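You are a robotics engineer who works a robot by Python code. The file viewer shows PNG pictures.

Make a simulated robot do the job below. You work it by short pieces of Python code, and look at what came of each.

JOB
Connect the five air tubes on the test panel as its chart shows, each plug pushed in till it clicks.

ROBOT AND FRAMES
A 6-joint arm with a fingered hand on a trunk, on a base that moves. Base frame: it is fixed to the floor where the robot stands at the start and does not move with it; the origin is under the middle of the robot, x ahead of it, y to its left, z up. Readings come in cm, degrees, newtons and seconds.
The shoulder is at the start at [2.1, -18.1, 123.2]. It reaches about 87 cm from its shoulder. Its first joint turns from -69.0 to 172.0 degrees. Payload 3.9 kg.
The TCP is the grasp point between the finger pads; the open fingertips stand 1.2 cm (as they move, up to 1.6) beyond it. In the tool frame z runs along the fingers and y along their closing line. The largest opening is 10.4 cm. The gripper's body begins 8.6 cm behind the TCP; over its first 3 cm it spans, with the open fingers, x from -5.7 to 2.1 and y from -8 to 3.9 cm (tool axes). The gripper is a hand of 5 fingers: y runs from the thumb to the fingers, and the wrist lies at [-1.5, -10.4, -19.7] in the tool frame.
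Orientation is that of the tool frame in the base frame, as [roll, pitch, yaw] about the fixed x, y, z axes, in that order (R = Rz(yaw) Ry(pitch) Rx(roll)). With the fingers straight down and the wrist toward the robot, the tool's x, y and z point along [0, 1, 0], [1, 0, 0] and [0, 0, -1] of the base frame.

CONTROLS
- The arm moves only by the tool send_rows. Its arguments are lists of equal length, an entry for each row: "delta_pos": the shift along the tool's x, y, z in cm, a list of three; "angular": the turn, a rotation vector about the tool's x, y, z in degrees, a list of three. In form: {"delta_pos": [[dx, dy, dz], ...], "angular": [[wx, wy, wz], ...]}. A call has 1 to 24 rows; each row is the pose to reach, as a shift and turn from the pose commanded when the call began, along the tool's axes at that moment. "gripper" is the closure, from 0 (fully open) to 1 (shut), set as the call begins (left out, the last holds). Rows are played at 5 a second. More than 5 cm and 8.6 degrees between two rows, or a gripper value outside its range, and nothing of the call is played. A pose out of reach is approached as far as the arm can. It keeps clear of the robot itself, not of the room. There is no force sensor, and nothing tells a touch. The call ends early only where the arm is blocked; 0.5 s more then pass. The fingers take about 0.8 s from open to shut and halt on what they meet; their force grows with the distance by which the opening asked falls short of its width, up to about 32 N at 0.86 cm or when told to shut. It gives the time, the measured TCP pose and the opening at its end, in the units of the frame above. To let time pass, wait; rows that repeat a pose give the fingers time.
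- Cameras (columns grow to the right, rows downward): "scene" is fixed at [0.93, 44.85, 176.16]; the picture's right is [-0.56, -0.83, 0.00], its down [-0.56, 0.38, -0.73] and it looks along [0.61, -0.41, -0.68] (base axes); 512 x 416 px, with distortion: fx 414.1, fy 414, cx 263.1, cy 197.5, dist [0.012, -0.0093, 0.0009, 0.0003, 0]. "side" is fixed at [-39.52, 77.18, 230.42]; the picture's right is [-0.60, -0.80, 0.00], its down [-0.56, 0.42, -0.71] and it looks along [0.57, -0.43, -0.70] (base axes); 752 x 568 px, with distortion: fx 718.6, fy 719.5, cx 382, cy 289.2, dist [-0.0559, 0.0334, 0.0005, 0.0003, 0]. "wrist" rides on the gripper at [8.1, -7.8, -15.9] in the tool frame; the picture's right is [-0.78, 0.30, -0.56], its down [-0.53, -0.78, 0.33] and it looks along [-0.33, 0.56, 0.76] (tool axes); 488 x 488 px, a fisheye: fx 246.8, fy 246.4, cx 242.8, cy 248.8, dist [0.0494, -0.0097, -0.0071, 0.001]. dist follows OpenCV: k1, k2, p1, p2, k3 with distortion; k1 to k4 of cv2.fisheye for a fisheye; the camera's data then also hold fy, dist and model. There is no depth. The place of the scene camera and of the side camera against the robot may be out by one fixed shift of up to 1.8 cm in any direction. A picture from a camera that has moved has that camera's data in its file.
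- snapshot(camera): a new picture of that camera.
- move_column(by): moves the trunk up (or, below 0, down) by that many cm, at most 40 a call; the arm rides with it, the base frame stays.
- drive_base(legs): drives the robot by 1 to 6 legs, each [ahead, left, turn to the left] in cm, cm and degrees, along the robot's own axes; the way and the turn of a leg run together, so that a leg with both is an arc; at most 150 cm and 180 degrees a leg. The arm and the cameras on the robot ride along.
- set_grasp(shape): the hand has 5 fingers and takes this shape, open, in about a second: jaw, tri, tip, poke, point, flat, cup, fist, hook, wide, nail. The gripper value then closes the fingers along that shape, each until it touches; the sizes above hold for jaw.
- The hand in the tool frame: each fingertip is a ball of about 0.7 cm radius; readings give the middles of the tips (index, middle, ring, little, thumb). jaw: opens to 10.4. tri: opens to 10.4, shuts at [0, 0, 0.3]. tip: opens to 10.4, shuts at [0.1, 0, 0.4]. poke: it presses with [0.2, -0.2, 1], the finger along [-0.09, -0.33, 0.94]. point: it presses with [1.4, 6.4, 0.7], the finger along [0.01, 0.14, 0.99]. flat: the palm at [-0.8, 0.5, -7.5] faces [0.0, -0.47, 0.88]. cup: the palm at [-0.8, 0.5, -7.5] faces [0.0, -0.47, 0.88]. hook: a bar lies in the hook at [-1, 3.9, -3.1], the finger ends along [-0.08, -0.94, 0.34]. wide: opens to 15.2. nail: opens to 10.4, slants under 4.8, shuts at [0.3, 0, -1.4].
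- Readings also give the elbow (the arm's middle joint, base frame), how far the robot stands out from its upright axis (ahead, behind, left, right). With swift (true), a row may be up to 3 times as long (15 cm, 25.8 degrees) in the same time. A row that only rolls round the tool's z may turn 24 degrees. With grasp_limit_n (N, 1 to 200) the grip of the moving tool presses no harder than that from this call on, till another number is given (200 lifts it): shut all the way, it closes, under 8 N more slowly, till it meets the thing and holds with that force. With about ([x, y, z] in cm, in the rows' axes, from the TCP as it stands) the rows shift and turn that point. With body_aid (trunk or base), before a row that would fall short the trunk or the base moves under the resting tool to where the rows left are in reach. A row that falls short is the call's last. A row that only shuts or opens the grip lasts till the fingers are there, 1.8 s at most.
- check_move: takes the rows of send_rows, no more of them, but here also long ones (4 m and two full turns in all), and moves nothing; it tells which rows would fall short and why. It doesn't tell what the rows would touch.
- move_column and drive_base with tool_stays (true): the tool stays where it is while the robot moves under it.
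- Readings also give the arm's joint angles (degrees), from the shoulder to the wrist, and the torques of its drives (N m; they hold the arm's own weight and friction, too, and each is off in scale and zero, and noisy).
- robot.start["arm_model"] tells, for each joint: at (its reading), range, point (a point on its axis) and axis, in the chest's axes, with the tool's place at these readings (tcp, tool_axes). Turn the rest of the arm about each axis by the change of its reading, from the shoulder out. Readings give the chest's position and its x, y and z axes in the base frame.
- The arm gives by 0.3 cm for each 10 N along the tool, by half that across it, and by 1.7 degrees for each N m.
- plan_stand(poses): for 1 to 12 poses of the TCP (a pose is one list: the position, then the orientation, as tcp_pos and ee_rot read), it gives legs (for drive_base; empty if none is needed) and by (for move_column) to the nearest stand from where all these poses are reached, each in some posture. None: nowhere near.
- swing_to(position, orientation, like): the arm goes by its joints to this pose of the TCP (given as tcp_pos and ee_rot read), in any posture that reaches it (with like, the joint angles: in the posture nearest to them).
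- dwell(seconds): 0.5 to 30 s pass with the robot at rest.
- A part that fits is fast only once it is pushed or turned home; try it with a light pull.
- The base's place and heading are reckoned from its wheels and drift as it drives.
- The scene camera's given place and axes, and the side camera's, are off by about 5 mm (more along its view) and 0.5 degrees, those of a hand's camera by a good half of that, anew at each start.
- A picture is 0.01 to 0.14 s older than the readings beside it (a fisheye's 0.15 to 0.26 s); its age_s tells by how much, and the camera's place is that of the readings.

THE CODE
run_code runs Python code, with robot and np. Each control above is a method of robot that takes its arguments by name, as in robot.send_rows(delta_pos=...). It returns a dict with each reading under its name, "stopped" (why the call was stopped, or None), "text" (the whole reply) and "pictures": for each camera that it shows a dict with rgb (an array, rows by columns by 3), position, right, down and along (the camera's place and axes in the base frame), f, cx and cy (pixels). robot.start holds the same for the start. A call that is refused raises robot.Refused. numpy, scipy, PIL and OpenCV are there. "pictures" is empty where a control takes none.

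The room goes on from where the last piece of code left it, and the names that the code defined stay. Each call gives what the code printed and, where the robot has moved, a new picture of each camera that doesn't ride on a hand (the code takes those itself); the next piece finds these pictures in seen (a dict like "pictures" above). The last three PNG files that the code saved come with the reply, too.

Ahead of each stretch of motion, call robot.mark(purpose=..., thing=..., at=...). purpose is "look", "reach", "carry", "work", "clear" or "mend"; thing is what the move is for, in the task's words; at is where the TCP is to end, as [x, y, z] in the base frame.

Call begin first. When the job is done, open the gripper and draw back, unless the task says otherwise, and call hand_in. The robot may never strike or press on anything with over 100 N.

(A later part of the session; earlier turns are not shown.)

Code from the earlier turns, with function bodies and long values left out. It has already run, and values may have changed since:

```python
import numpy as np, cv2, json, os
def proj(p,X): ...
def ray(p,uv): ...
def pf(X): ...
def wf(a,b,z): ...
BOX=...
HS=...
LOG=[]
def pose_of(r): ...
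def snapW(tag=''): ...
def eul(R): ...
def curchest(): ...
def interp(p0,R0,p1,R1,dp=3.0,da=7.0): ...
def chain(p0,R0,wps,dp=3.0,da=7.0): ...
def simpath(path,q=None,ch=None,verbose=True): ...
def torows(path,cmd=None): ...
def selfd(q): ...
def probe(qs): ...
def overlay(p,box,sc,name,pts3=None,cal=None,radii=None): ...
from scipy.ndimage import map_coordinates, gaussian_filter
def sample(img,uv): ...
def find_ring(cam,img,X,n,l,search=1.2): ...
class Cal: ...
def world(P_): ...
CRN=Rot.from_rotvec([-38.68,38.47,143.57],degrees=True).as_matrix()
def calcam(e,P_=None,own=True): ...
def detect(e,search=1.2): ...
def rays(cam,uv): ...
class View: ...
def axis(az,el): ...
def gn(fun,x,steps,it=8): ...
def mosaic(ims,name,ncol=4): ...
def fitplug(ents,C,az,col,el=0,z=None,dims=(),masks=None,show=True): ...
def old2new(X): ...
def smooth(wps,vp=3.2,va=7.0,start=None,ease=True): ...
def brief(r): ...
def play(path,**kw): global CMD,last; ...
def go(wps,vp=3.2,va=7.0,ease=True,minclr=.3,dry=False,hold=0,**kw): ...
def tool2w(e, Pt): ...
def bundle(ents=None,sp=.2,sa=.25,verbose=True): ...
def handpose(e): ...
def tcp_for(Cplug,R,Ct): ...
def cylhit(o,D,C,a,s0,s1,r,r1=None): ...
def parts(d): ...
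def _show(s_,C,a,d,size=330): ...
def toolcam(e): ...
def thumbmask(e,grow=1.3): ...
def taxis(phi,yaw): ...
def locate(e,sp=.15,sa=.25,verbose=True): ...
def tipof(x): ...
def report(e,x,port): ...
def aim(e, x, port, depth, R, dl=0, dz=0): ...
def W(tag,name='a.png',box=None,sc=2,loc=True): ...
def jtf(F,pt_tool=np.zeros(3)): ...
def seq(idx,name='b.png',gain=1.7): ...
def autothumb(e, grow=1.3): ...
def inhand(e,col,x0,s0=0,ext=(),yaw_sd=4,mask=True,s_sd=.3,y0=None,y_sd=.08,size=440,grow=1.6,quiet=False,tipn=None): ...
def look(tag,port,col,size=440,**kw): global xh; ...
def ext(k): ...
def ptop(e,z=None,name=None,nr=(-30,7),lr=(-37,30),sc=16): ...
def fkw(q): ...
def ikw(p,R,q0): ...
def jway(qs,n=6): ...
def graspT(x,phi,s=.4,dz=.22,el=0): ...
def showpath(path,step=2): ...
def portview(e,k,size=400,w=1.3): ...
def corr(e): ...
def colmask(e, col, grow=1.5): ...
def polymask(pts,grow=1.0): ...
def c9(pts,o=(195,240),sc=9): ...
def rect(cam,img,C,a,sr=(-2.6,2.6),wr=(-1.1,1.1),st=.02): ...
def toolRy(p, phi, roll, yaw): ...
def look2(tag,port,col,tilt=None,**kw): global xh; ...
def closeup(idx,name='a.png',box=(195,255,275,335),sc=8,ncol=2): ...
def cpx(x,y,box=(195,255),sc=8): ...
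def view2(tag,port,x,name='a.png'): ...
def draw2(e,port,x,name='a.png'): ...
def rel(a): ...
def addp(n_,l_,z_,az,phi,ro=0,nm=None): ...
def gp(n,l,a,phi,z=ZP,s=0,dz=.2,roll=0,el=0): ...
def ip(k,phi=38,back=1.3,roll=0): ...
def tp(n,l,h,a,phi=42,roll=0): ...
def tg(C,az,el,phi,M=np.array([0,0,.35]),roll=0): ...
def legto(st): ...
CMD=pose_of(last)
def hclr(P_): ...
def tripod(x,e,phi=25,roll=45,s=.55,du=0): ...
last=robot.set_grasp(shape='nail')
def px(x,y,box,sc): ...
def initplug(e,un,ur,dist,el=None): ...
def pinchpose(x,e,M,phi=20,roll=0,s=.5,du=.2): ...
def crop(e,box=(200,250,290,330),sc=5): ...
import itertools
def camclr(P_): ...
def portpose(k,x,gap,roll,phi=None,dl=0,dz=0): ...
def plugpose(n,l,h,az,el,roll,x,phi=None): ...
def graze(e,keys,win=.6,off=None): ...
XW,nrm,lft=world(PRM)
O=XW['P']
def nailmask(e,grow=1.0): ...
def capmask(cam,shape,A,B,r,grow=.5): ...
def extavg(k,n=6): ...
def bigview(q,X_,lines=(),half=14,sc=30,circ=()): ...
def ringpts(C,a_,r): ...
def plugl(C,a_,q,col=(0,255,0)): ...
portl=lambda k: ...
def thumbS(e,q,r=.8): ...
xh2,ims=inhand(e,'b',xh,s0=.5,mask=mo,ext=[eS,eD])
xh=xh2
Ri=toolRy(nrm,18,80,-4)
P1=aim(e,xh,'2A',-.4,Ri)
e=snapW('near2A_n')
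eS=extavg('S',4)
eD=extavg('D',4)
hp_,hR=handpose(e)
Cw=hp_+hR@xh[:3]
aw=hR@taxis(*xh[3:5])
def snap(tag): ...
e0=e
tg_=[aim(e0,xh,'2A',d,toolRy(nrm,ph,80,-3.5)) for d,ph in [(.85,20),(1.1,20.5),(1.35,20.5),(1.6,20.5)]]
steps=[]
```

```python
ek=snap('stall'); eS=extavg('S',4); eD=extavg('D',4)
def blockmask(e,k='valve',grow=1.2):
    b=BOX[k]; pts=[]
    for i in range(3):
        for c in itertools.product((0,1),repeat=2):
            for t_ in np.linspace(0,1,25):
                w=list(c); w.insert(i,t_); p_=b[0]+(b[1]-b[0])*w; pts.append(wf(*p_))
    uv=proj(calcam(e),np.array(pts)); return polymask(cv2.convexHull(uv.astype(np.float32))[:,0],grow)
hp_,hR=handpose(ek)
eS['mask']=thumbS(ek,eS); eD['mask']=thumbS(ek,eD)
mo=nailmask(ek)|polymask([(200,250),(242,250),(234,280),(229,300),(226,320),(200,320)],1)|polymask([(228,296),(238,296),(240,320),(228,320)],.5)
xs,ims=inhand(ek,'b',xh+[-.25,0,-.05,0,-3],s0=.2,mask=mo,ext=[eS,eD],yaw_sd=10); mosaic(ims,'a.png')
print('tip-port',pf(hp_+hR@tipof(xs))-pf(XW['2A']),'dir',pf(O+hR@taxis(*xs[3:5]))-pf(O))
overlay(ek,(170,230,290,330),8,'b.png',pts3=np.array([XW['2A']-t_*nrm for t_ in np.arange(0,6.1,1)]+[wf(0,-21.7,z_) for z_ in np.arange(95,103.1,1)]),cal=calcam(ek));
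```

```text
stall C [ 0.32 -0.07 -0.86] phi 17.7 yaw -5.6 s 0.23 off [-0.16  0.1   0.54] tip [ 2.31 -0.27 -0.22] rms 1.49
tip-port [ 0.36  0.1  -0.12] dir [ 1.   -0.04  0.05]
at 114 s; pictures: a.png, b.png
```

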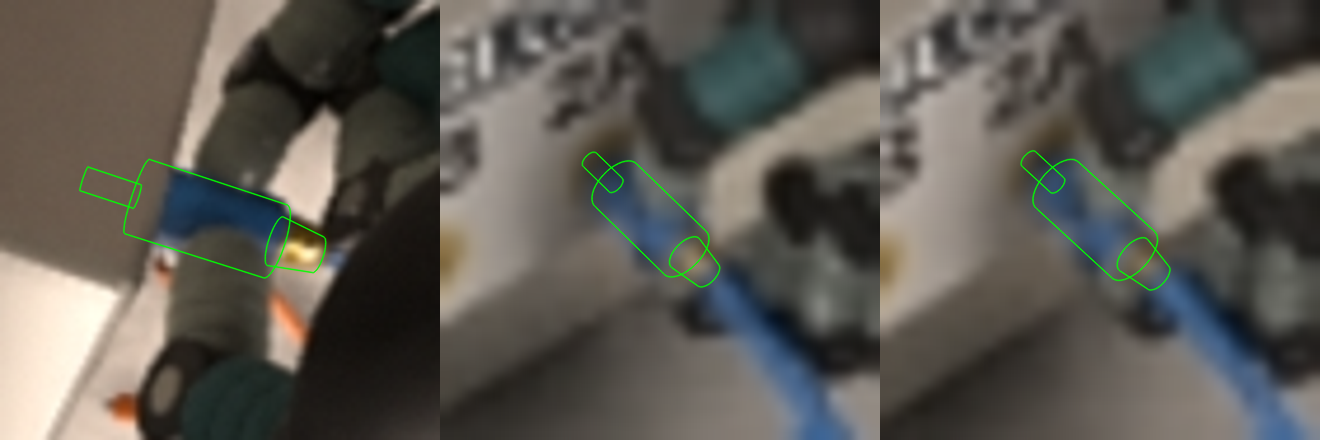

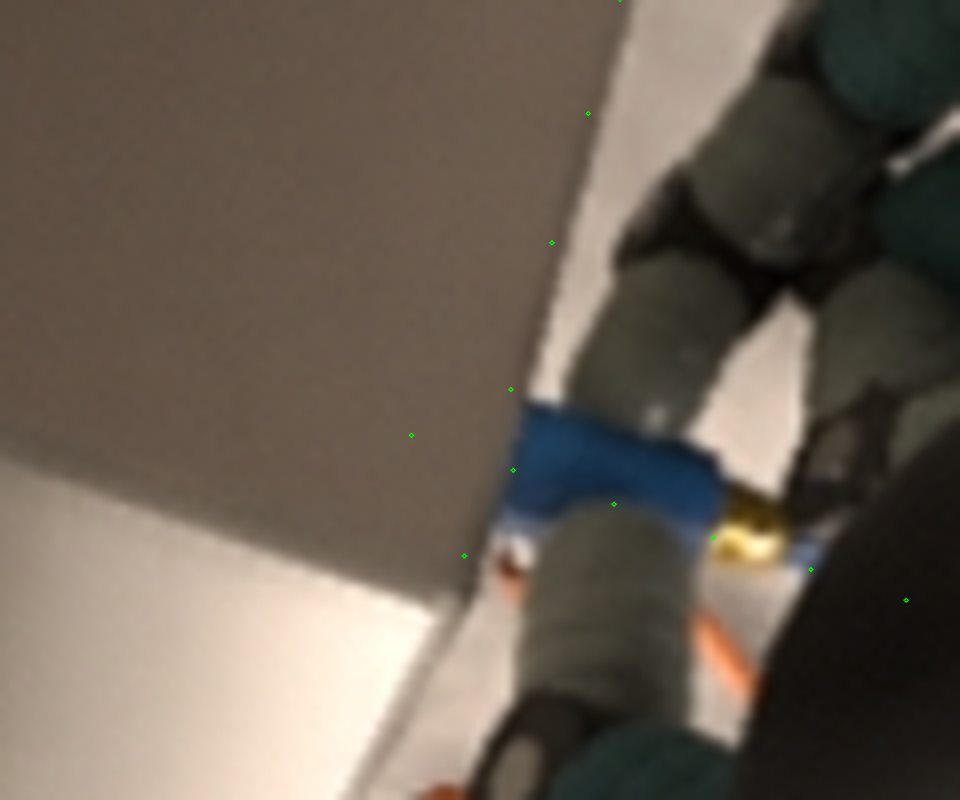

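```python
tg_=[aim(e0,xh,'2A',d,toolRy(nrm,ph,80,-3.5)) for d,ph in [(.9,20),(.55,19.5),(.3,19),(.1,19),(-.1,19),(-.35,19)]]
steps=[]
for P_ in tg_:
    play([P_]*2); ek=snap('out'); ek['S']=ext('S'); steps.append(ek)
    if ek['tq'][5]-e0['tq'][5]<-1.0: break
mosaic([crop(q,(200,250,290,320),5) for q in steps],'a.png',ncol=3)
mosaic([bigview(q['S'],XW['2A']-1*nrm,portl('2A'),half=14,sc=16) for q in steps],'b.png',ncol=3)
for q in steps: print(pf(q['tcp']+q['R']@tipof(xh))-pf(e0['tcp']+e0['R']@tipof(xh))+[-.38,.04,.09],q['tq']-e0['tq'])
```

```text
t 114.1 stop None tcp [65.45  1.38 97.  ] err(n,l,z) [-0.34 -0.27  0.07] rot err [-0.15 -0.02 -0.4 ] gap 0.48 tips [0.42, 0.86, -1.35] [0.11, -1.15, -1.6]
   q [57.2, 21.2, 0.0, 52.2, 54.0, -96.2, 110.4] tq [20.69, 3.93, 0.87, 7.74, 0.01, 2.14, 0.31]
t 114.6 stop None tcp [65.39  1.46 97.02] err(n,l,z) [-0.03 -0.16  0.09] rot err [-0.17 -0.11 -0.19] gap 0.47 tips [0.38, 0.86, -1.25] [0.2, -1.23, -1.46]
   q [56.9, 21.4, 0.0, 52.9, 54.4, -96.7, 110.3] tq [20.39, 4.14, 1.0, 6.95, 0.07, 0.91, 0.17]
t 115.3 stop None tcp [65.2   1.49 97.05] err(n,l,z) [ 0.05 -0.09  0.12] rot err [-0.21 -0.3  -0.28] gap 0.47 tips [0.38, 0.86, -1.25] [0.34, -1.22, -1.57]
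   q [56.8, 21.5, 0.0, 53.3, 54.8, -97.2, 110.1] tq [17.4, 4.66, 0.84, 6.34, 0.02, -0.16, 0.15]
t 115.7 stop None tcp [65.11  1.49 97.11] err(n,l,z) [ 0.16 -0.09  0.18] rot err [-0.12 -0.32  0.02] gap 0.49 tips [0.38, 0.86, -1.25] [0.5, -1.35, -1.53]
   q [56.1, 21.7, 0.0, 54.7, 55.1, -97.5, 110.7] tq [16.45, 4.34, 0.76, 6.44, 0.02, -0.87, 0.07]
[ 0.57 -0.21 -0.03] [2.04 0.32 0.05 0.69 0.04 1.86 0.15]
[ 0.54 -0.09 -0.01] [ 1.74  0.53  0.18 -0.1   0.1   0.63  0.01]
[ 0.36 -0.03  0.03] [-1.25  1.05  0.02 -0.71  0.05 -0.44 -0.01]
[ 0.28 -0.01  0.08] [-2.2   0.73 -0.06 -0.61  0.05 -1.15 -0.09]
at 116 s; pictures: scene, side, a.png, b.png
```

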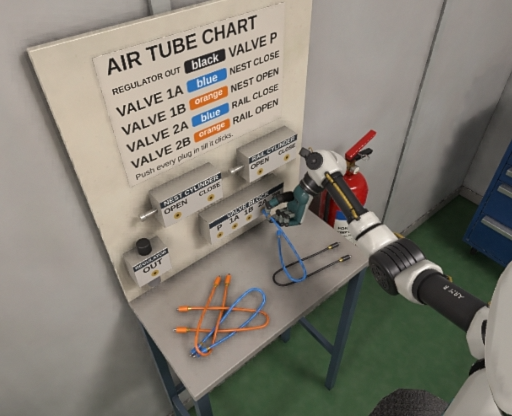

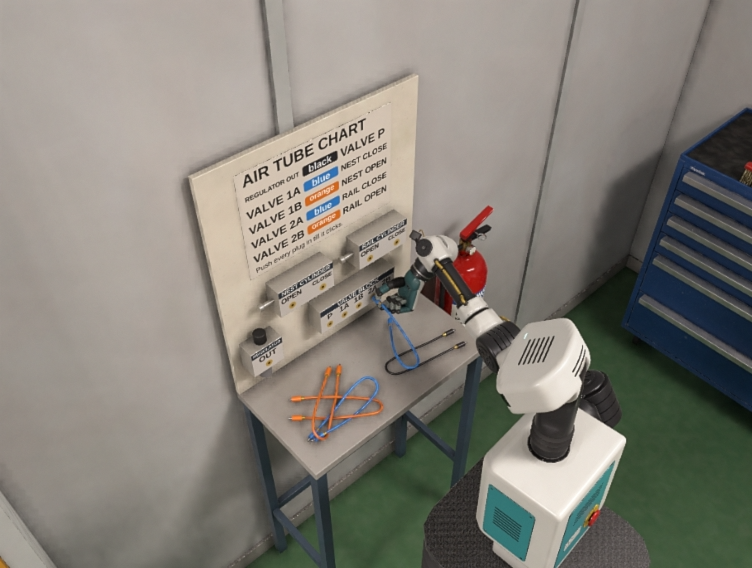

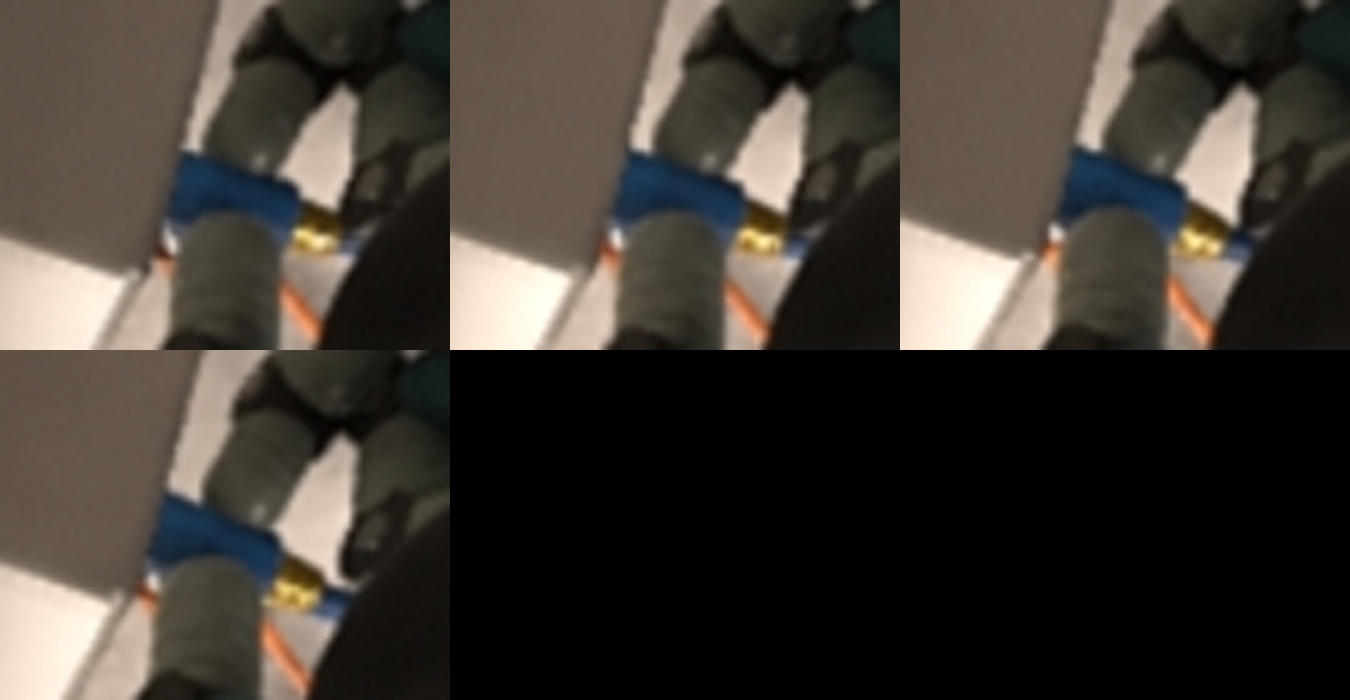

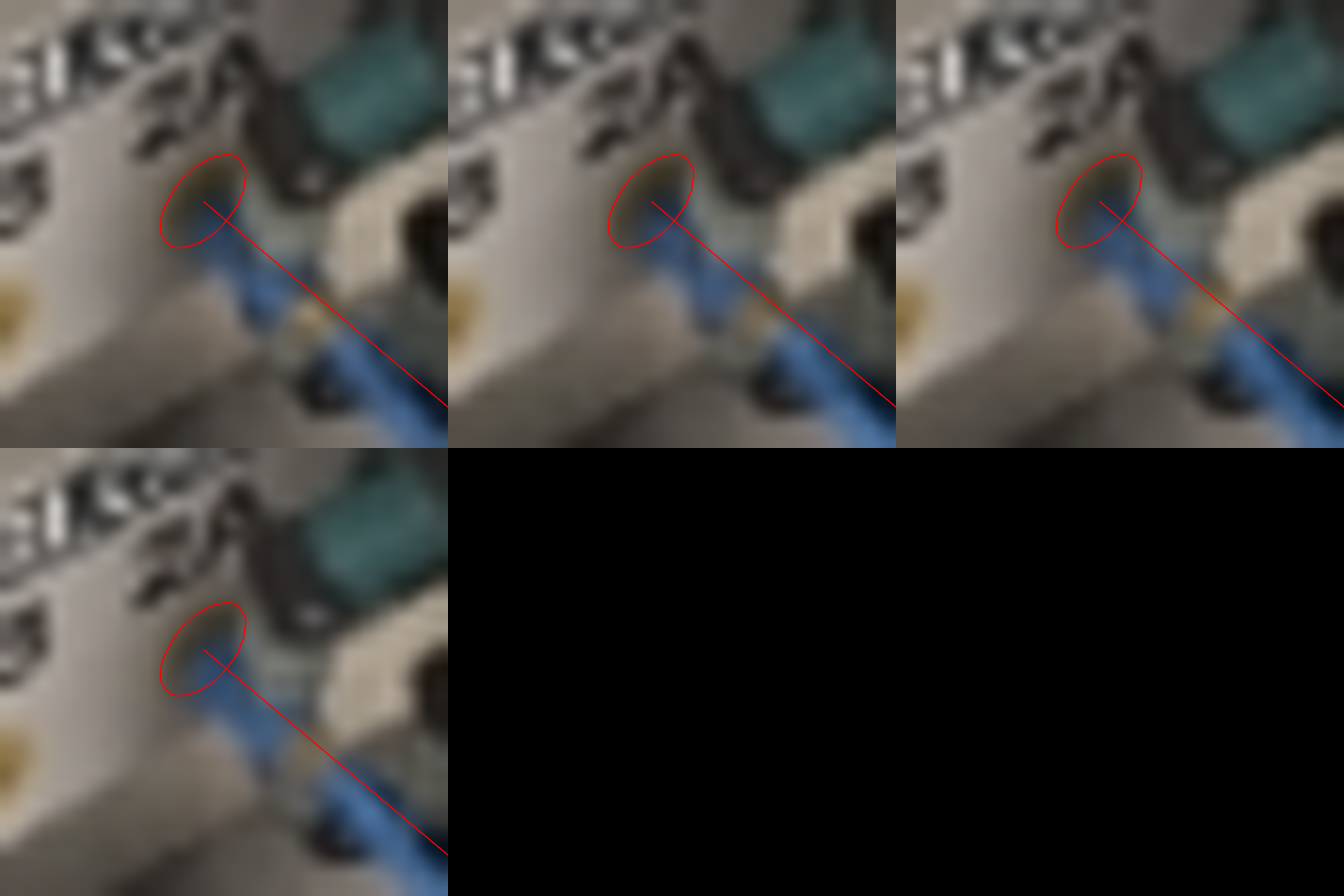

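```python
tg_=[aim(e0,xh,'2A',d,toolRy(nrm,ph,80,-3),dl=dl,dz=.03) for d,ph,dl in [(.9,20.5,.1),(1.4,21,.18),(1.7,21,.22),(2.0,21,.26),(2.3,21,.3)]]
steps=[]
for i_,P_ in enumerate(tg_):
    play([P_]*2,**({'gripper':1.0,'grasp_limit_n':30} if i_==0 else {})); ek=snap('in2'); ek['S']=ext('S'); steps.append(ek)
    dep=(ek['tcp']+ek['R']@tipof(xh)-e0['tcp']-e0['R']@tipof(xh))@nrm-.38
    if abs(ek['tq'][5]-e0['tq'][5])>5.6 or dep>1.2 or np.linalg.norm(ek['tips'][0]-ek['tips'][4])<1.8: break
mosaic([crop(q,(200,250,290,320),5) for q in steps],'a.png',ncol=3)
mosaic([bigview(q['S'],XW['2A']-1*nrm,portl('2A'),half=14,sc=16) for q in steps],'b.png',ncol=3)
for q in steps: print(pf(q['tcp']+q['R']@tipof(xh))-pf(e0['tcp']+e0['R']@tipof(xh))+[-.38,.04,.09],q['tq']-e0['tq'])
```

```text
t 116.6 stop None tcp [65.47  1.54 97.05] err(n,l,z) [-0.32 -0.23  0.12] rot err [ 0.03 -0.22  0.01] gap 0.51 tips [0.38, 0.86, -1.25] [0.3, -1.22, -1.55]
   q [56.3, 21.3, 0.0, 53.7, 54.5, -95.8, 110.7] tq [21.17, 3.52, 0.87, 7.16, -0.45, 2.12, 0.47]
t 117.3 stop None tcp [65.59  1.74 97.07] err(n,l,z) [-0.69 -0.14  0.14] rot err [-0.1   0.12  0.  ] gap 0.53 tips [0.38, 0.86, -1.25] [0.14, -1.23, -1.59]
   q [57.1, 20.9, 0.0, 52.2, 53.7, -95.2, 110.6] tq [22.26, 2.6, 0.5, 7.62, -0.28, 3.55, 0.57]
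t 117.8 stop None tcp [65.8   1.76 97.  ] err(n,l,z) [-0.78 -0.18  0.07] rot err [-0.07  0.21 -0.2 ] gap 0.52 tips [0.41, 0.94, -1.33] [-0.16, -1.14, -1.57]
   q [58.0, 20.7, 0.0, 50.6, 53.3, -94.9, 110.1] tq [23.26, 1.42, 0.71, 7.84, -0.11, 4.01, 0.42]
t 118.5 stop None tcp [66.04  1.61 96.89] err(n,l,z) [-0.85 -0.4  -0.04] rot err [-0.04  0.31 -0.2 ] gap 0.47 tips [0.41, 0.94, -1.33] [-0.29, -1.15, -1.65]
   q [59.1, 20.5, 0.0, 48.4, 52.7, -94.4, 109.1] tq [23.56, 0.99, 0.95, 8.7, 0.12, 4.31, 0.54]
t 119.0 stop None tcp [66.17  1.72 97.04] err(n,l,z) [-1.01 -0.34  0.11] rot err [-0.11  0.43 -0.1 ] gap 0.47 tips [0.41, 0.94, -1.33] [-0.44, -1.08, -1.75]
   q [60.3, 20.2, 0.0, 46.1, 52.2, -94.0, 108.3] tq [25.18, 0.35, 0.9, 8.72, 0.08, 5.16, 0.57]
[ 0.6  -0.05  0.05] [ 2.52 -0.09  0.05  0.11 -0.42  1.84  0.31]
[0.73 0.12 0.06] [ 3.61 -1.01 -0.32  0.57 -0.25  3.27  0.41]
[ 0.94  0.11 -0.01] [ 4.61 -2.19 -0.11  0.79 -0.08  3.73  0.26]
[ 1.17 -0.07 -0.13] [ 4.91 -2.62  0.13  1.65  0.15  4.03  0.38]
[1.31 0.03 0.02] [ 6.53 -3.26  0.08  1.67  0.11  4.88  0.41]
at 119 s; pictures: scene, side, a.png, b.png
```

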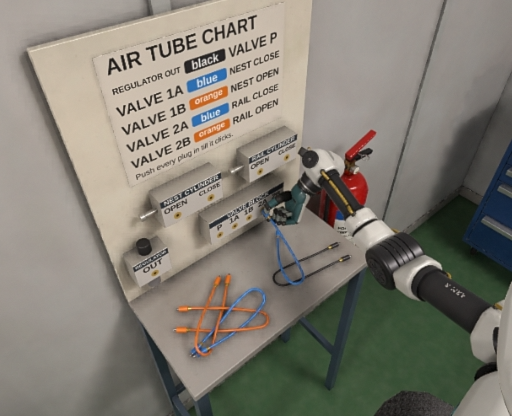

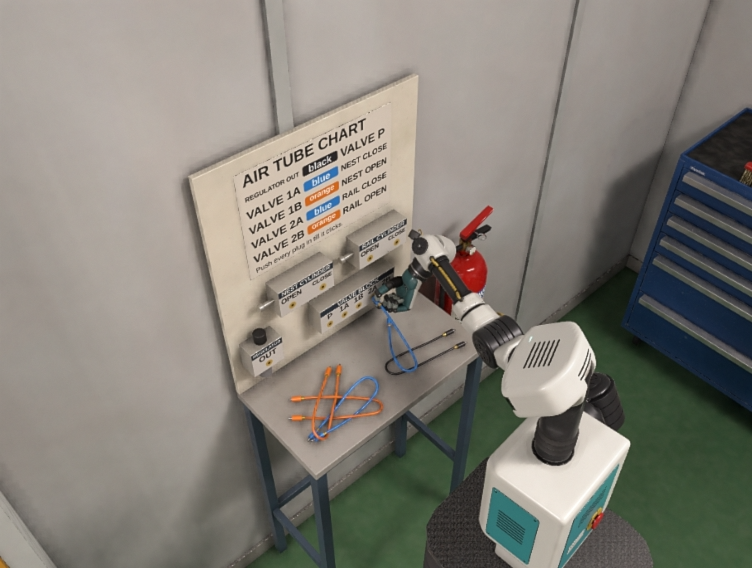

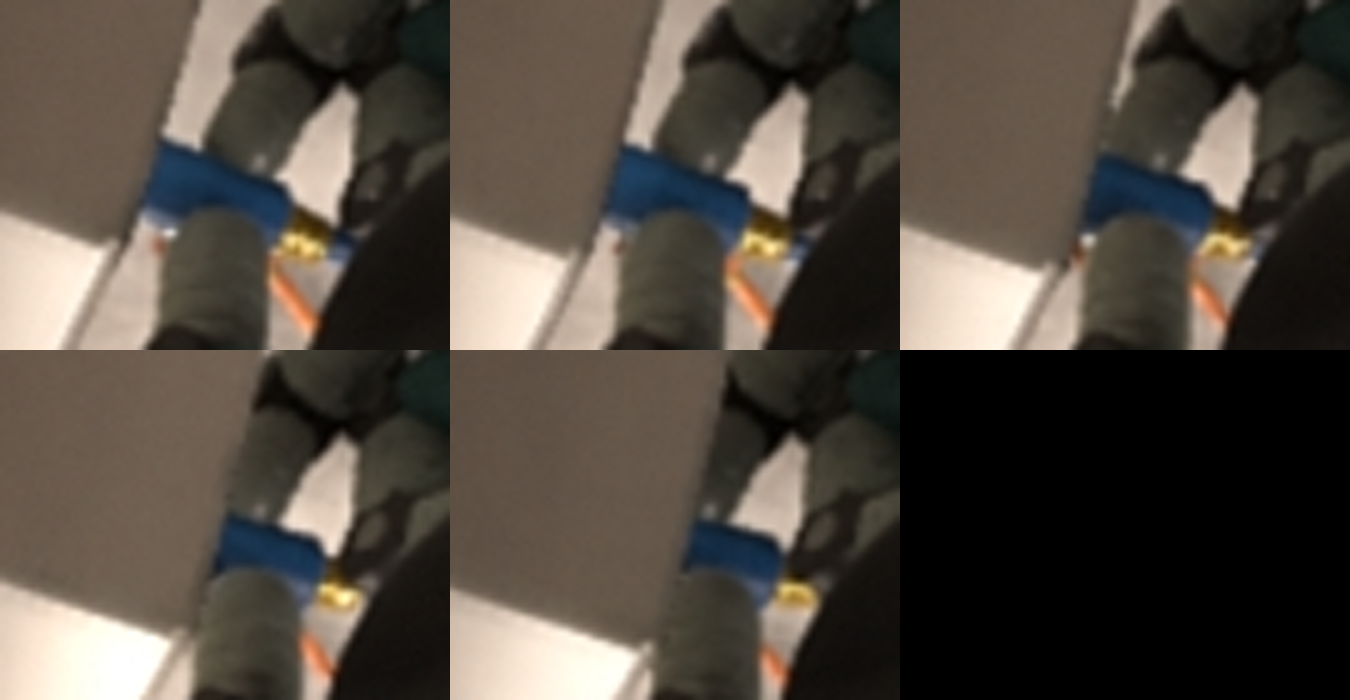

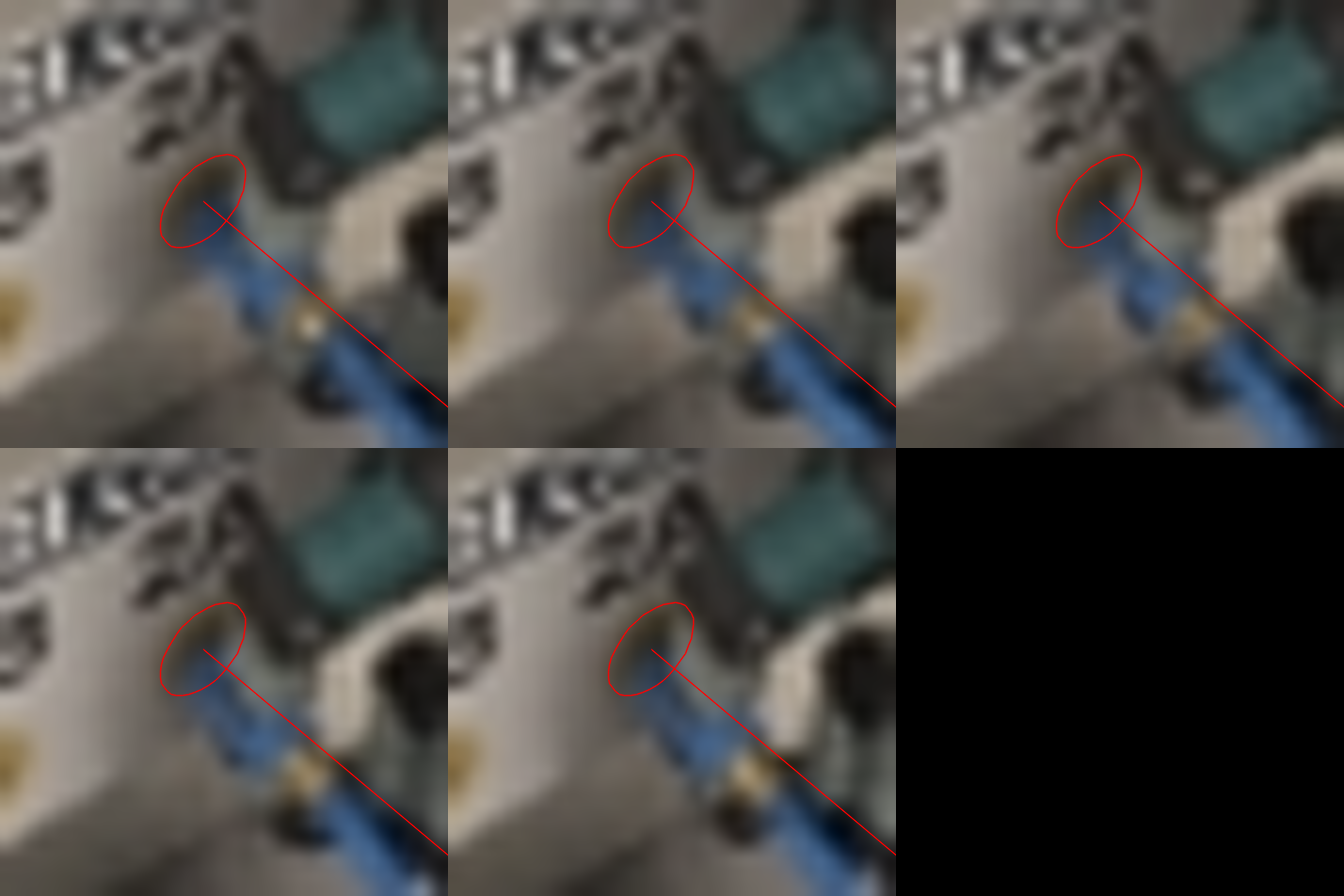

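```python
tg_=[aim(e0,xh,'2A',d,toolRy(nrm,ph,80,-3),dl=dl,dz=.0) for d,ph,dl in [(1.2,21,.15),(.65,21,.05),(.35,21,0),(.15,21,0),(-.05,21,0)]]
steps=[]
for i_,P_ in enumerate(tg_):
    play([P_]*2); ek=snap('out2'); ek['S']=ext('S'); steps.append(ek)
    if ek['tq'][5]-e0['tq'][5]<-1.7: break
mosaic([crop(q,(200,250,290,320),5) for q in steps],'a.png',ncol=3)
mosaic([bigview(q['S'],XW['2A']-1*nrm,portl('2A'),half=14,sc=16) for q in steps],'b.png',ncol=3)
for q in steps: print(pf(q['tcp']+q['R']@tipof(xh))-pf(e0['tcp']+e0['R']@tipof(xh))+[-.38,.04,.09],q['tq']-e0['tq'])
```

```text
t 119.6 stop None tcp [66.02  1.6  96.92] err(n,l,z) [-0.08 -0.29  0.02] rot err [-0.22  0.05 -0.4 ] gap 0.46 tips [0.41, 0.94, -1.33] [-0.34, -1.08, -1.62]
   q [57.2, 20.9, 0.0, 52.3, 53.6, -95.1, 110.7] tq [18.66, 2.15, 0.71, 6.72, 0.07, 1.35, 0.28]
t 120.3 stop None tcp [65.8   1.53 96.97] err(n,l,z) [ 0.25 -0.24  0.07] rot err [-0.05 -0.1  -0.2 ] gap 0.43 tips [0.41, 0.94, -1.33] [-0.05, -1.03, -1.62]
   q [55.7, 21.4, 0.0, 55.3, 54.5, -95.7, 111.9] tq [16.37, 2.82, 0.96, 6.29, 0.63, -1.4, -0.09]
t 121.2 stop None tcp [65.17  1.7  97.04] err(n,l,z) [-0.06  0.04  0.14] rot err [ 0.07 -0.03 -0.1 ] gap 0.42 tips [0.41, 0.94, -1.33] [-0.05, -1.03, -1.62]
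   q [54.3, 21.7, 0.0, 57.4, 55.3, -96.3, 112.7] tq [18.67, 4.42, 0.56, 7.04, 0.1, 0.31, 0.11]
t 121.8 stop None tcp [64.97  1.4  96.86] err(n,l,z) [-0.09 -0.24 -0.04] rot err [ 0.07 -0.03  0.  ] gap 0.35 tips [0.41, 0.94, -1.33] [-0.14, -1.02, -1.67]
   q [53.8, 21.8, 0.0, 58.1, 55.5, -96.3, 113.1] tq [18.45, 4.82, 0.66, 6.94, 0.11, 0.21, 0.12]
t 122.4 stop None tcp [64.87  1.62 96.92] err(n,l,z) [ 0.03 -0.01  0.02] rot err [ 0.07 -0.03 -0.1 ] gap 0.35 tips [0.41, 0.94, -1.33] [-0.14, -1.02, -1.67]
   q [53.2, 22.0, 0.0, 59.3, 55.8, -96.5, 113.7] tq [18.91, 4.71, 0.79, 6.93, 0.09, 0.26, 0.04]
[ 1.14 -0.08 -0.08] [ 0.01 -1.46 -0.11 -0.33  0.1   1.07  0.12]
[ 0.92 -0.12 -0.03] [-2.28 -0.79  0.14 -0.76  0.66 -1.68 -0.25]
[0.31 0.11 0.04] [ 0.02  0.81 -0.26 -0.01  0.13  0.03 -0.05]
[ 0.08 -0.16 -0.14] [-0.2   1.21 -0.16 -0.11  0.14 -0.07 -0.04]
[ 0.    0.06 -0.08] [ 0.26  1.1  -0.03 -0.12  0.12 -0.02 -0.12]
at 122 s; pictures: scene, side, a.png, b.png
```

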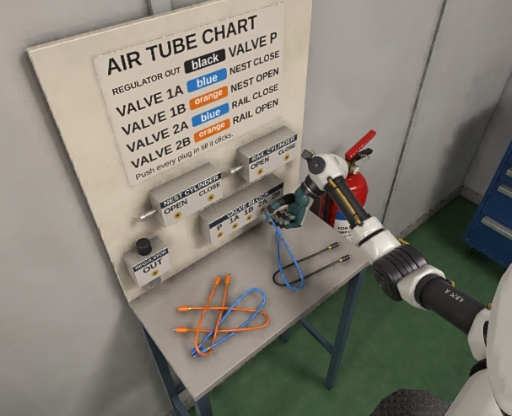

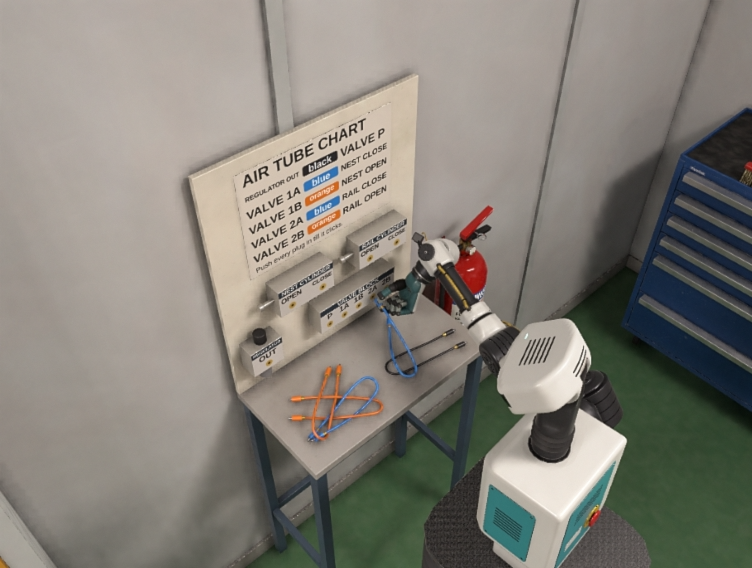

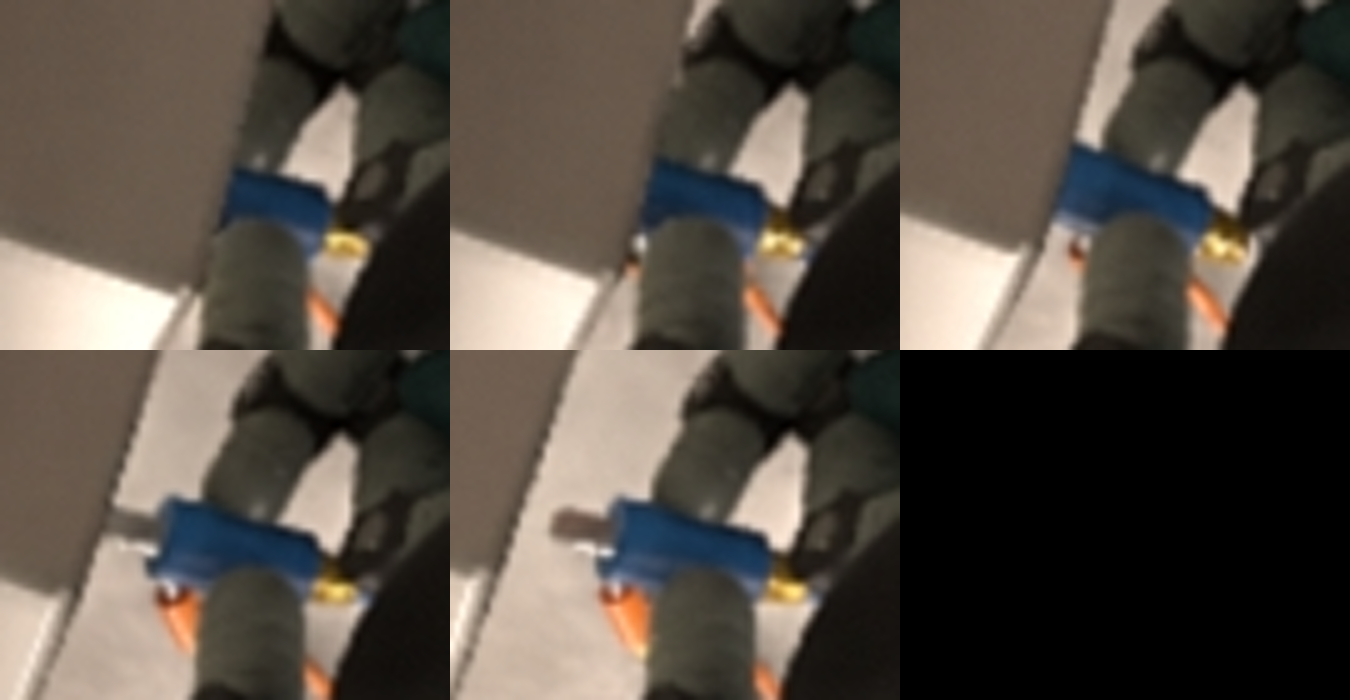

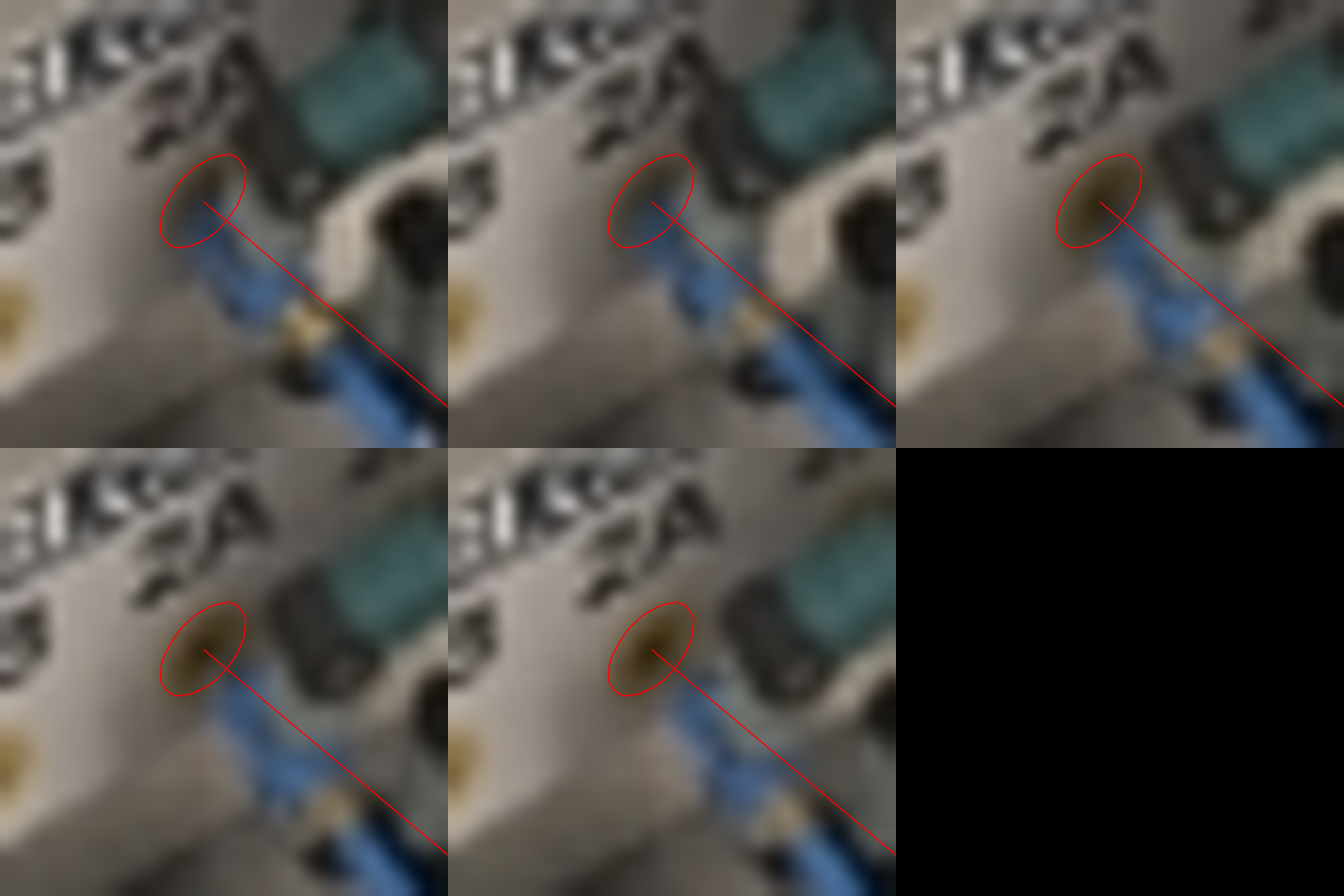

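```python
from scipy.ndimage import map_coordinates
def edgefix(e,k='valve',l_=None,zs=np.arange(98.2,100.3,.25)):
    # shift of the camera along n that puts the block's right front edge where the picture has it
    cam=calcam(e); L=e['rgb'].astype(float).mean(-1); ds=[]
    for z_ in zs:
        ts=np.arange(-.5,.5,.01); uv=proj(cam,np.array([wf(t_,BOX[k][0][1] if l_ is None else l_,z_) for t_ in ts])); v=gaussian_filter(map_coordinates(L,[uv[:,1],uv[:,0]],order=1),2); g_=-np.gradient(v); i=g_.argmax()
        if g_[i]>1.5: ds.append(ts[i])
    return (np.median(ds),len(ds)) if ds else (np.nan,0)
def rearedge(e,cam):
    I=e['rgb'].astype(float); Y=(I[...,0]+I[...,1])/2-I[...,2]; B=I[...,2]-I[...,0]
    U,V=np.meshgrid(np.arange(488),np.arange(488)); box=(U>250)&(U<276)&(V>288)&(V<305)
    w=np.clip(Y-25,0,None)*box*(I[...,1]>.7*I[...,0]); c=np.array([(U*w).sum(),(V*w).sum()])/w.sum()
    d=ray(cam,c); a_=ray(cam,c-[9,2.6]); res=[]
    ts=np.linspace(0,1,60); ln=c[None]+np.outer(ts,[-10,-3])+[0,-1.5]; v=map_coordinates(B,[ln[:,1],ln[:,0]],order=1); i=np.argmax(v>(v[-12:].mean()+v[:8].mean())/2)
    return c,ln[i]
rows=[]
for q in [q for q in LOG if q['tag'] in('near2A_n','in','stall','out','in2','out2')]:
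    dn,nn=edgefix(q); cam=dict(calcam(q)); cam['position']=cam['position']-(dn if nn else 0)*nrm
    c,r_=rearedge(q,cam); d=ray(cam,r_); t_=((XW['2A']+.2*lft-cam['position'])@lft)/(d@lft); X_=pf(cam['position']+t_*d)-pf(XW['2A'])
    d=ray(cam,c); t_=((XW['2A']+.2*lft-cam['position'])@lft)/(d@lft); Y_=pf(cam['position']+t_*d)-pf(XW['2A'])
    print(q['tag'],'edge %.2f(%d)'%(dn,nn),'depth %.2f'%(X_[0]+3.3),'ferrule n %.2f z %.2f'%(Y_[0],Y_[2]),'F %.1f'%((q['tq'][5]-e0['tq'][5])/.2))
```

```text
near2A_n edge -0.02(9) depth -0.53 ferrule n -4.12 z 0.14 F 0.0
in edge -0.02(9) depth -0.37 ferrule n -3.98 z -0.07 F -0.3
in edge 0.05(9) depth -0.21 ferrule n -3.82 z -0.14 F 1.4
in edge -0.10(9) depth 0.05 ferrule n -3.53 z 0.03 F 3.3
in edge 0.02(9) depth 0.15 ferrule n -3.44 z -0.03 F 6.6
in edge -0.17(9) depth 0.30 ferrule n -3.30 z -0.20 F 10.2
in edge -0.21(9) depth 0.32 ferrule n -3.28 z -0.23 F 13.8
in edge -0.05(9) depth 0.25 ferrule n -3.32 z -0.19 F 16.2
stall edge -0.09(9) depth 0.31 ferrule n -3.29 z -0.19 F 16.2
out edge -0.12(9) depth 0.34 ferrule n -3.27 z -0.17 F 9.3
out edge -0.02(9) depth 0.31 ferrule n -3.33 z -0.08 F 3.1
out edge -0.10(9) depth 0.35 ferrule n -3.26 z 0.07 F -2.2
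out edge -0.07(9) depth 0.32 ferrule n -3.29 z 0.19 F -5.7
in2 edge 0.04(9) depth 0.42 ferrule n -3.17 z 0.18 F 9.2
in2 edge 0.06(9) depth 0.43 ferrule n -3.18 z 0.25 F 16.3
in2 edge 0.04(9) depth 0.44 ferrule n -3.13 z 0.14 F 18.6
in2 edge 0.03(9) depth 0.44 ferrule n -3.16 z -0.18 F 20.1
in2 edge 0.06(8) depth 0.46 ferrule n -3.15 z -0.02 F 24.4
out2 edge -0.10(8) depth 0.44 ferrule n -3.18 z -0.22 F 5.3
out2 edge -0.09(9) depth 0.44 ferrule n -3.18 z -0.16 F -8.4
out2 edge -0.40(9) depth 0.30 ferrule n -3.33 z 0.19 F 0.1
out2 edge -0.20(9) depth -0.38 ferrule n -3.98 z -0.37 F -0.4
out2 edge -0.02(9) depth -0.60 ferrule n -4.20 z -0.16 F -0.1
at 122 s; pictures: none, as the robot has not moved
```

```python
ek=snap('out3'); eS=extavg('S',4); eD=extavg('D',4); print(edgefix(ek))
hp_,hR=handpose(ek); eS['mask']=thumbS(ek,eS); eD['mask']=thumbS(ek,eD)
mo=nailmask(ek)|polymask([(229,297),(240,299),(242,320),(228,320)],.5)|polymask([(268,280),(280,280),(280,300),(271,294)],.5)
xs,ims=inhand(ek,'b',xh+[-.5,0,-.05,-3,-1],s0=0,mask=mo,ext=[eS,eD],yaw_sd=10); mosaic(ims,'a.png')
print('tip-port',pf(hp_+hR@tipof(xs))-pf(XW['2A']),'dir',pf(O+hR@taxis(*xs[3:5]))-pf(O))
def cubel(P_,h=(1.9,1.9,1.9),c=None):
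    c=HS[0,:3] if c is None else c; L_=[]
    for i in range(3):
        for s2 in itertools.product((-1,1),repeat=2):
            a_=list(s2); a_.insert(i,-1); b_=list(s2); b_.insert(i,1); L_.append((np.array([P_[0]+P_[1]@(c+CRN@(np.array(h)*v)) for v in (a_,b_)]),(0,255,0)))
    return L_
mosaic([bigview(q,hp_+hR@HS[0,:3],cubel((hp_,hR))*k_,half=20,sc=12) for k_ in (0,1) for q in (eS,eD)],'b.png',ncol=2)
```

```text
(np.float64(0.020000000000000462), 9)
out3 C [ 0.1  -0.03 -1.04] phi 13.1 yaw -10.1 s 0.07 off [-0.1   0.02  0.44] tip [ 2.11 -0.4  -0.58] rms 1.21
tip-port [-0.55  0.15  0.02] dir [ 0.98 -0.11  0.15]
at 123 s; pictures: a.png, b.png
```

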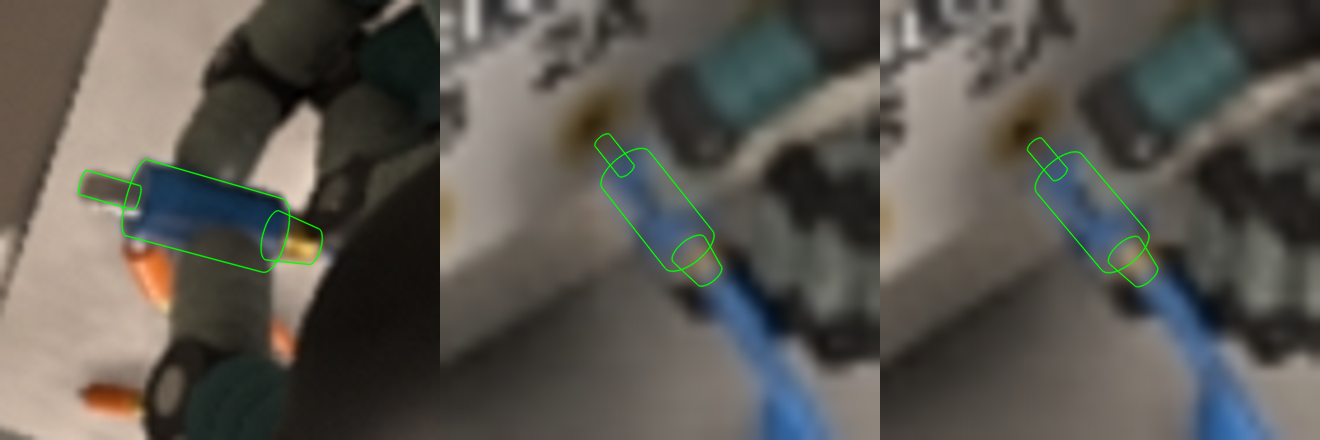

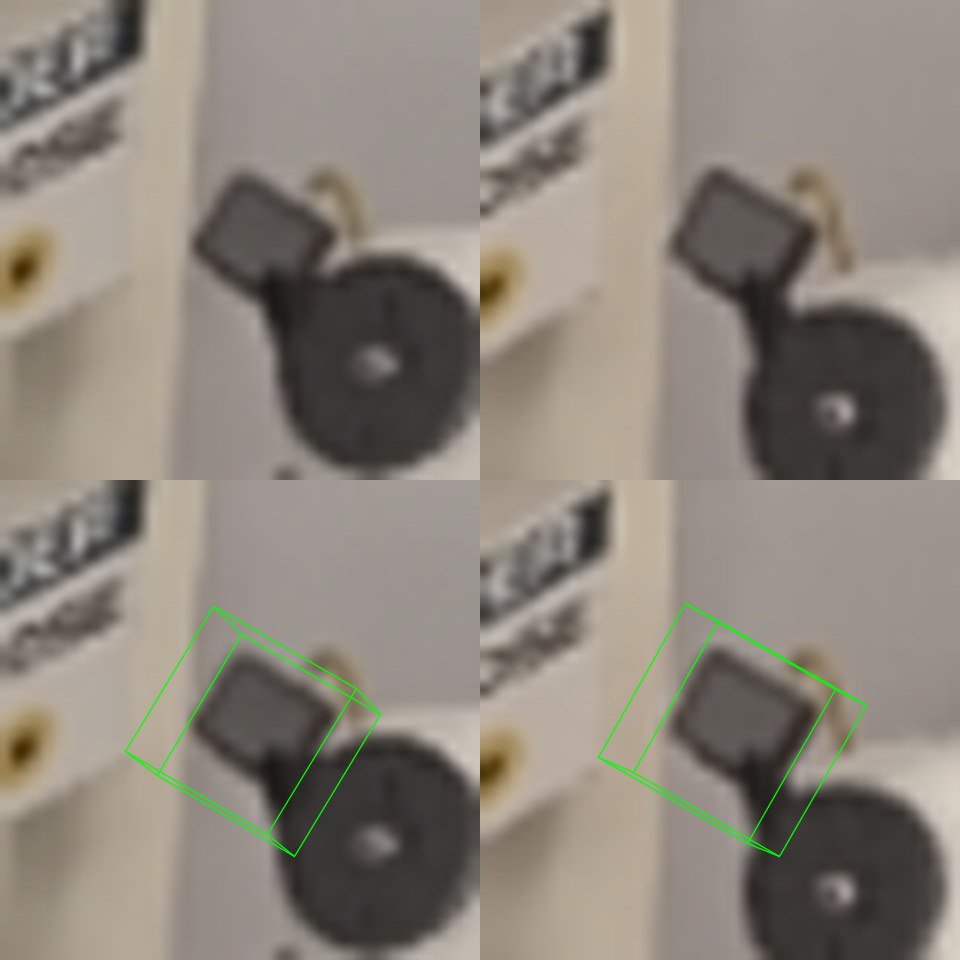

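```python
CUBE=np.array([HS[0,:3]+CRN@(np.array([1.15,1.15,1.1])*np.array(c)) for c in itertools.product((-1,-.5,0,.5,1),repeat=3)]); HS[0,3]=1.3
xh=xs; e1_=ek
def aimC(e,x,port,depth,R,dl=0,dz=0,w=1):
    # like aim, but with the plug's centre (w=1) rather than its tip (w=0) on the port's axis
    p,R_=aim(e,x,port,depth,R,dl,dz); hp_,hR=handpose(e); a_=hR@e['cmd'][1].T@R@taxis(*x[3:5]); return p+w*2.1*(a_-nrm*(a_@nrm)),R_
Ri=toolRy(nrm,17.5,80,-4.5); print(camclr(aimC(e1_,xh,'2A',1.0,Ri)))
robot.mark(purpose='work',thing='blue tube plug into VALVE 2A till it clicks',at=[float(v) for v in aimC(e1_,xh,'2A',.9,Ri)[0]])
play([aim(e1_,xh,'2A',-.3,Ri),aim(e1_,xh,'2A',0,Ri),aim(e1_,xh,'2A',.3,Ri),aim(e1_,xh,'2A',.3,Ri)],gripper=1.0,grasp_limit_n=16); steps=[snap('in3')]; steps[-1]['S']=ext('S')
def dep(q): return pf(q['tcp']+q['R']@xh[:3])-pf(e1_['tcp']+e1_['R']@xh[:3])+pf(handpose(e1_)[0]+handpose(e1_)[1]@xh[:3])-pf(XW['2A'])+[2.1,0,0]
for d,dl,dz in [(.5,0,0),(.75,0,0),(.9,-.2,0),(1.0,0,.2),(1.1,.2,0),(1.2,0,-.2),(1.3,0,0)]:
    play([aimC(e1_,xh,'2A',d,Ri,dl,dz)]*2); ek=snap('in3'); ek['S']=ext('S'); steps.append(ek)
    if abs(ek['tq'][5]-e0['tq'][5])>3 or np.linalg.norm(ek['tips'][0]-ek['tips'][4])<1.8: break
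mosaic([crop(q,(200,250,290,320),4) for q in steps],'a.png',ncol=4)
mosaic([bigview(q['S'],XW['2A']-1*nrm,portl('2A'),half=14,sc=13) for q in steps],'b.png',ncol=4)
for q in steps: print(dep(q),q['tq']-e0['tq'])
```

```text
('panel', np.float64(-0.03))
t 124.0 stop None tcp [65.56  1.38 96.88] err(n,l,z) [-0.07 -0.07 -0.07] rot err [ 0.15 -0.08  0.22] gap 0.32 tips [0.38, 0.73, -1.36] [-0.4, -1.11, -1.75]
   q [61.8, 20.8, 0.0, 44.0, 53.0, -97.4, 105.6] tq [21.22, 3.28, 0.59, 7.2, 0.12, 0.61, 0.2]
t 124.8 stop None tcp [65.74  1.19 97.21] err(n,l,z) [-0.11 -0.15  0.03] rot err [ 0.15 -0.08  0.12] gap 0.28 tips [0.38, 0.73, -1.36] [-0.64, -1.13, -1.77]
   q [63.0, 20.8, 0.0, 42.1, 52.6, -97.2, 104.9] tq [21.73, 2.68, 0.79, 7.6, 0.04, 1.31, 0.21]
t 125.3 stop None tcp [65.94  1.1  97.01] err(n,l,z) [-0.17 -0.26 -0.17] rot err [-0.03  0.06  0.23] gap 0.24 tips [0.38, 0.73, -1.36] [-0.68, -1.15, -1.71]
   q [64.2, 20.6, 0.0, 39.6, 52.0, -96.6, 103.7] tq [24.04, 2.6, 0.72, 8.33, 0.27, 2.05, 0.26]
t 125.9 stop None tcp [65.94  0.92 97.  ] err(n,l,z) [-0.34 -0.24 -0.18] rot err [0.09 0.13 0.22] gap 0.27 tips [0.36, 0.66, -1.26] [-0.64, -1.0, -1.73]
   q [65.3, 20.6, 0.0, 37.5, 51.6, -96.1, 102.8] tq [25.04, 3.49, 0.75, 9.01, 0.41, 2.36, 0.34]
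t 126.4 stop None tcp [65.97  1.13 97.14] err(n,l,z) [-0.39 -0.24 -0.24] rot err [-0.01  0.16  0.23] gap 0.26 tips [0.4, 0.73, -1.26] [-0.64, -1.0, -1.73]
   q [65.6, 20.5, 0.0, 37.2, 51.4, -96.2, 102.9] tq [25.38, 2.04, 0.86, 10.08, 0.58, 2.83, 0.47]
t 126.9 stop None tcp [66.07  1.34 97.06] err(n,l,z) [-0.37 -0.24 -0.12] rot err [0.07 0.04 0.02] gap 0.31 tips [0.35, 0.72, -1.26] [-0.64, -1.0, -1.73]
   q [65.6, 20.3, 0.0, 37.2, 51.3, -95.8, 102.9] tq [24.35, 1.51, 0.83, 9.56, 0.68, 2.7, 0.5]
t 127.6 stop None tcp [66.29  1.11 96.97] err(n,l,z) [-0.27 -0.29 -0.01] rot err [ 0.05 -0.06  0.12] gap 0.28 tips [0.35, 0.72, -1.26] [-0.76, -1.01, -1.8]
   q [67.2, 20.2, 0.0, 33.6, 50.7, -94.7, 101.0] tq [24.98, 1.88, 1.08, 9.82, 0.48, 2.99, 0.55]
t 128.4 stop None tcp [66.34  1.15 97.08] err(n,l,z) [-0.32 -0.25 -0.1 ] rot err [ 0.15 -0.08  0.12] gap 0.18 tips [0.76, 0.59, -1.43] [-0.77, -0.87, -1.82]
   q [67.8, 20.1, 0.0, 32.8, 50.4, -94.6, 100.8] tq [24.4, 2.18, 0.75, 8.81, 0.35, 2.54, 0.47]
[ 0.22  0.06 -0.33] [ 2.57 -0.33 -0.23  0.15  0.15  0.33  0.04]
[ 0.37 -0.15 -0.  ] [ 3.08 -0.93 -0.03  0.55  0.07  1.03  0.05]
[ 0.57 -0.26 -0.2 ] [ 5.39 -1.01 -0.1   1.28  0.3   1.77  0.1 ]
[ 0.55 -0.44 -0.21] [ 6.39 -0.12 -0.07  1.96  0.44  2.08  0.18]
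[ 0.6  -0.23 -0.07] [ 6.73 -1.57  0.04  3.03  0.61  2.55  0.31]
[ 0.72 -0.03 -0.15] [ 5.7  -2.1   0.01  2.51  0.71  2.42  0.34]
[ 0.91 -0.28 -0.24] [ 6.33 -1.73  0.26  2.77  0.51  2.71  0.39]
[ 0.97 -0.25 -0.13] [ 5.75 -1.43 -0.07  1.76  0.38  2.26  0.31]
at 128 s; pictures: scene, side, a.png, b.png
```

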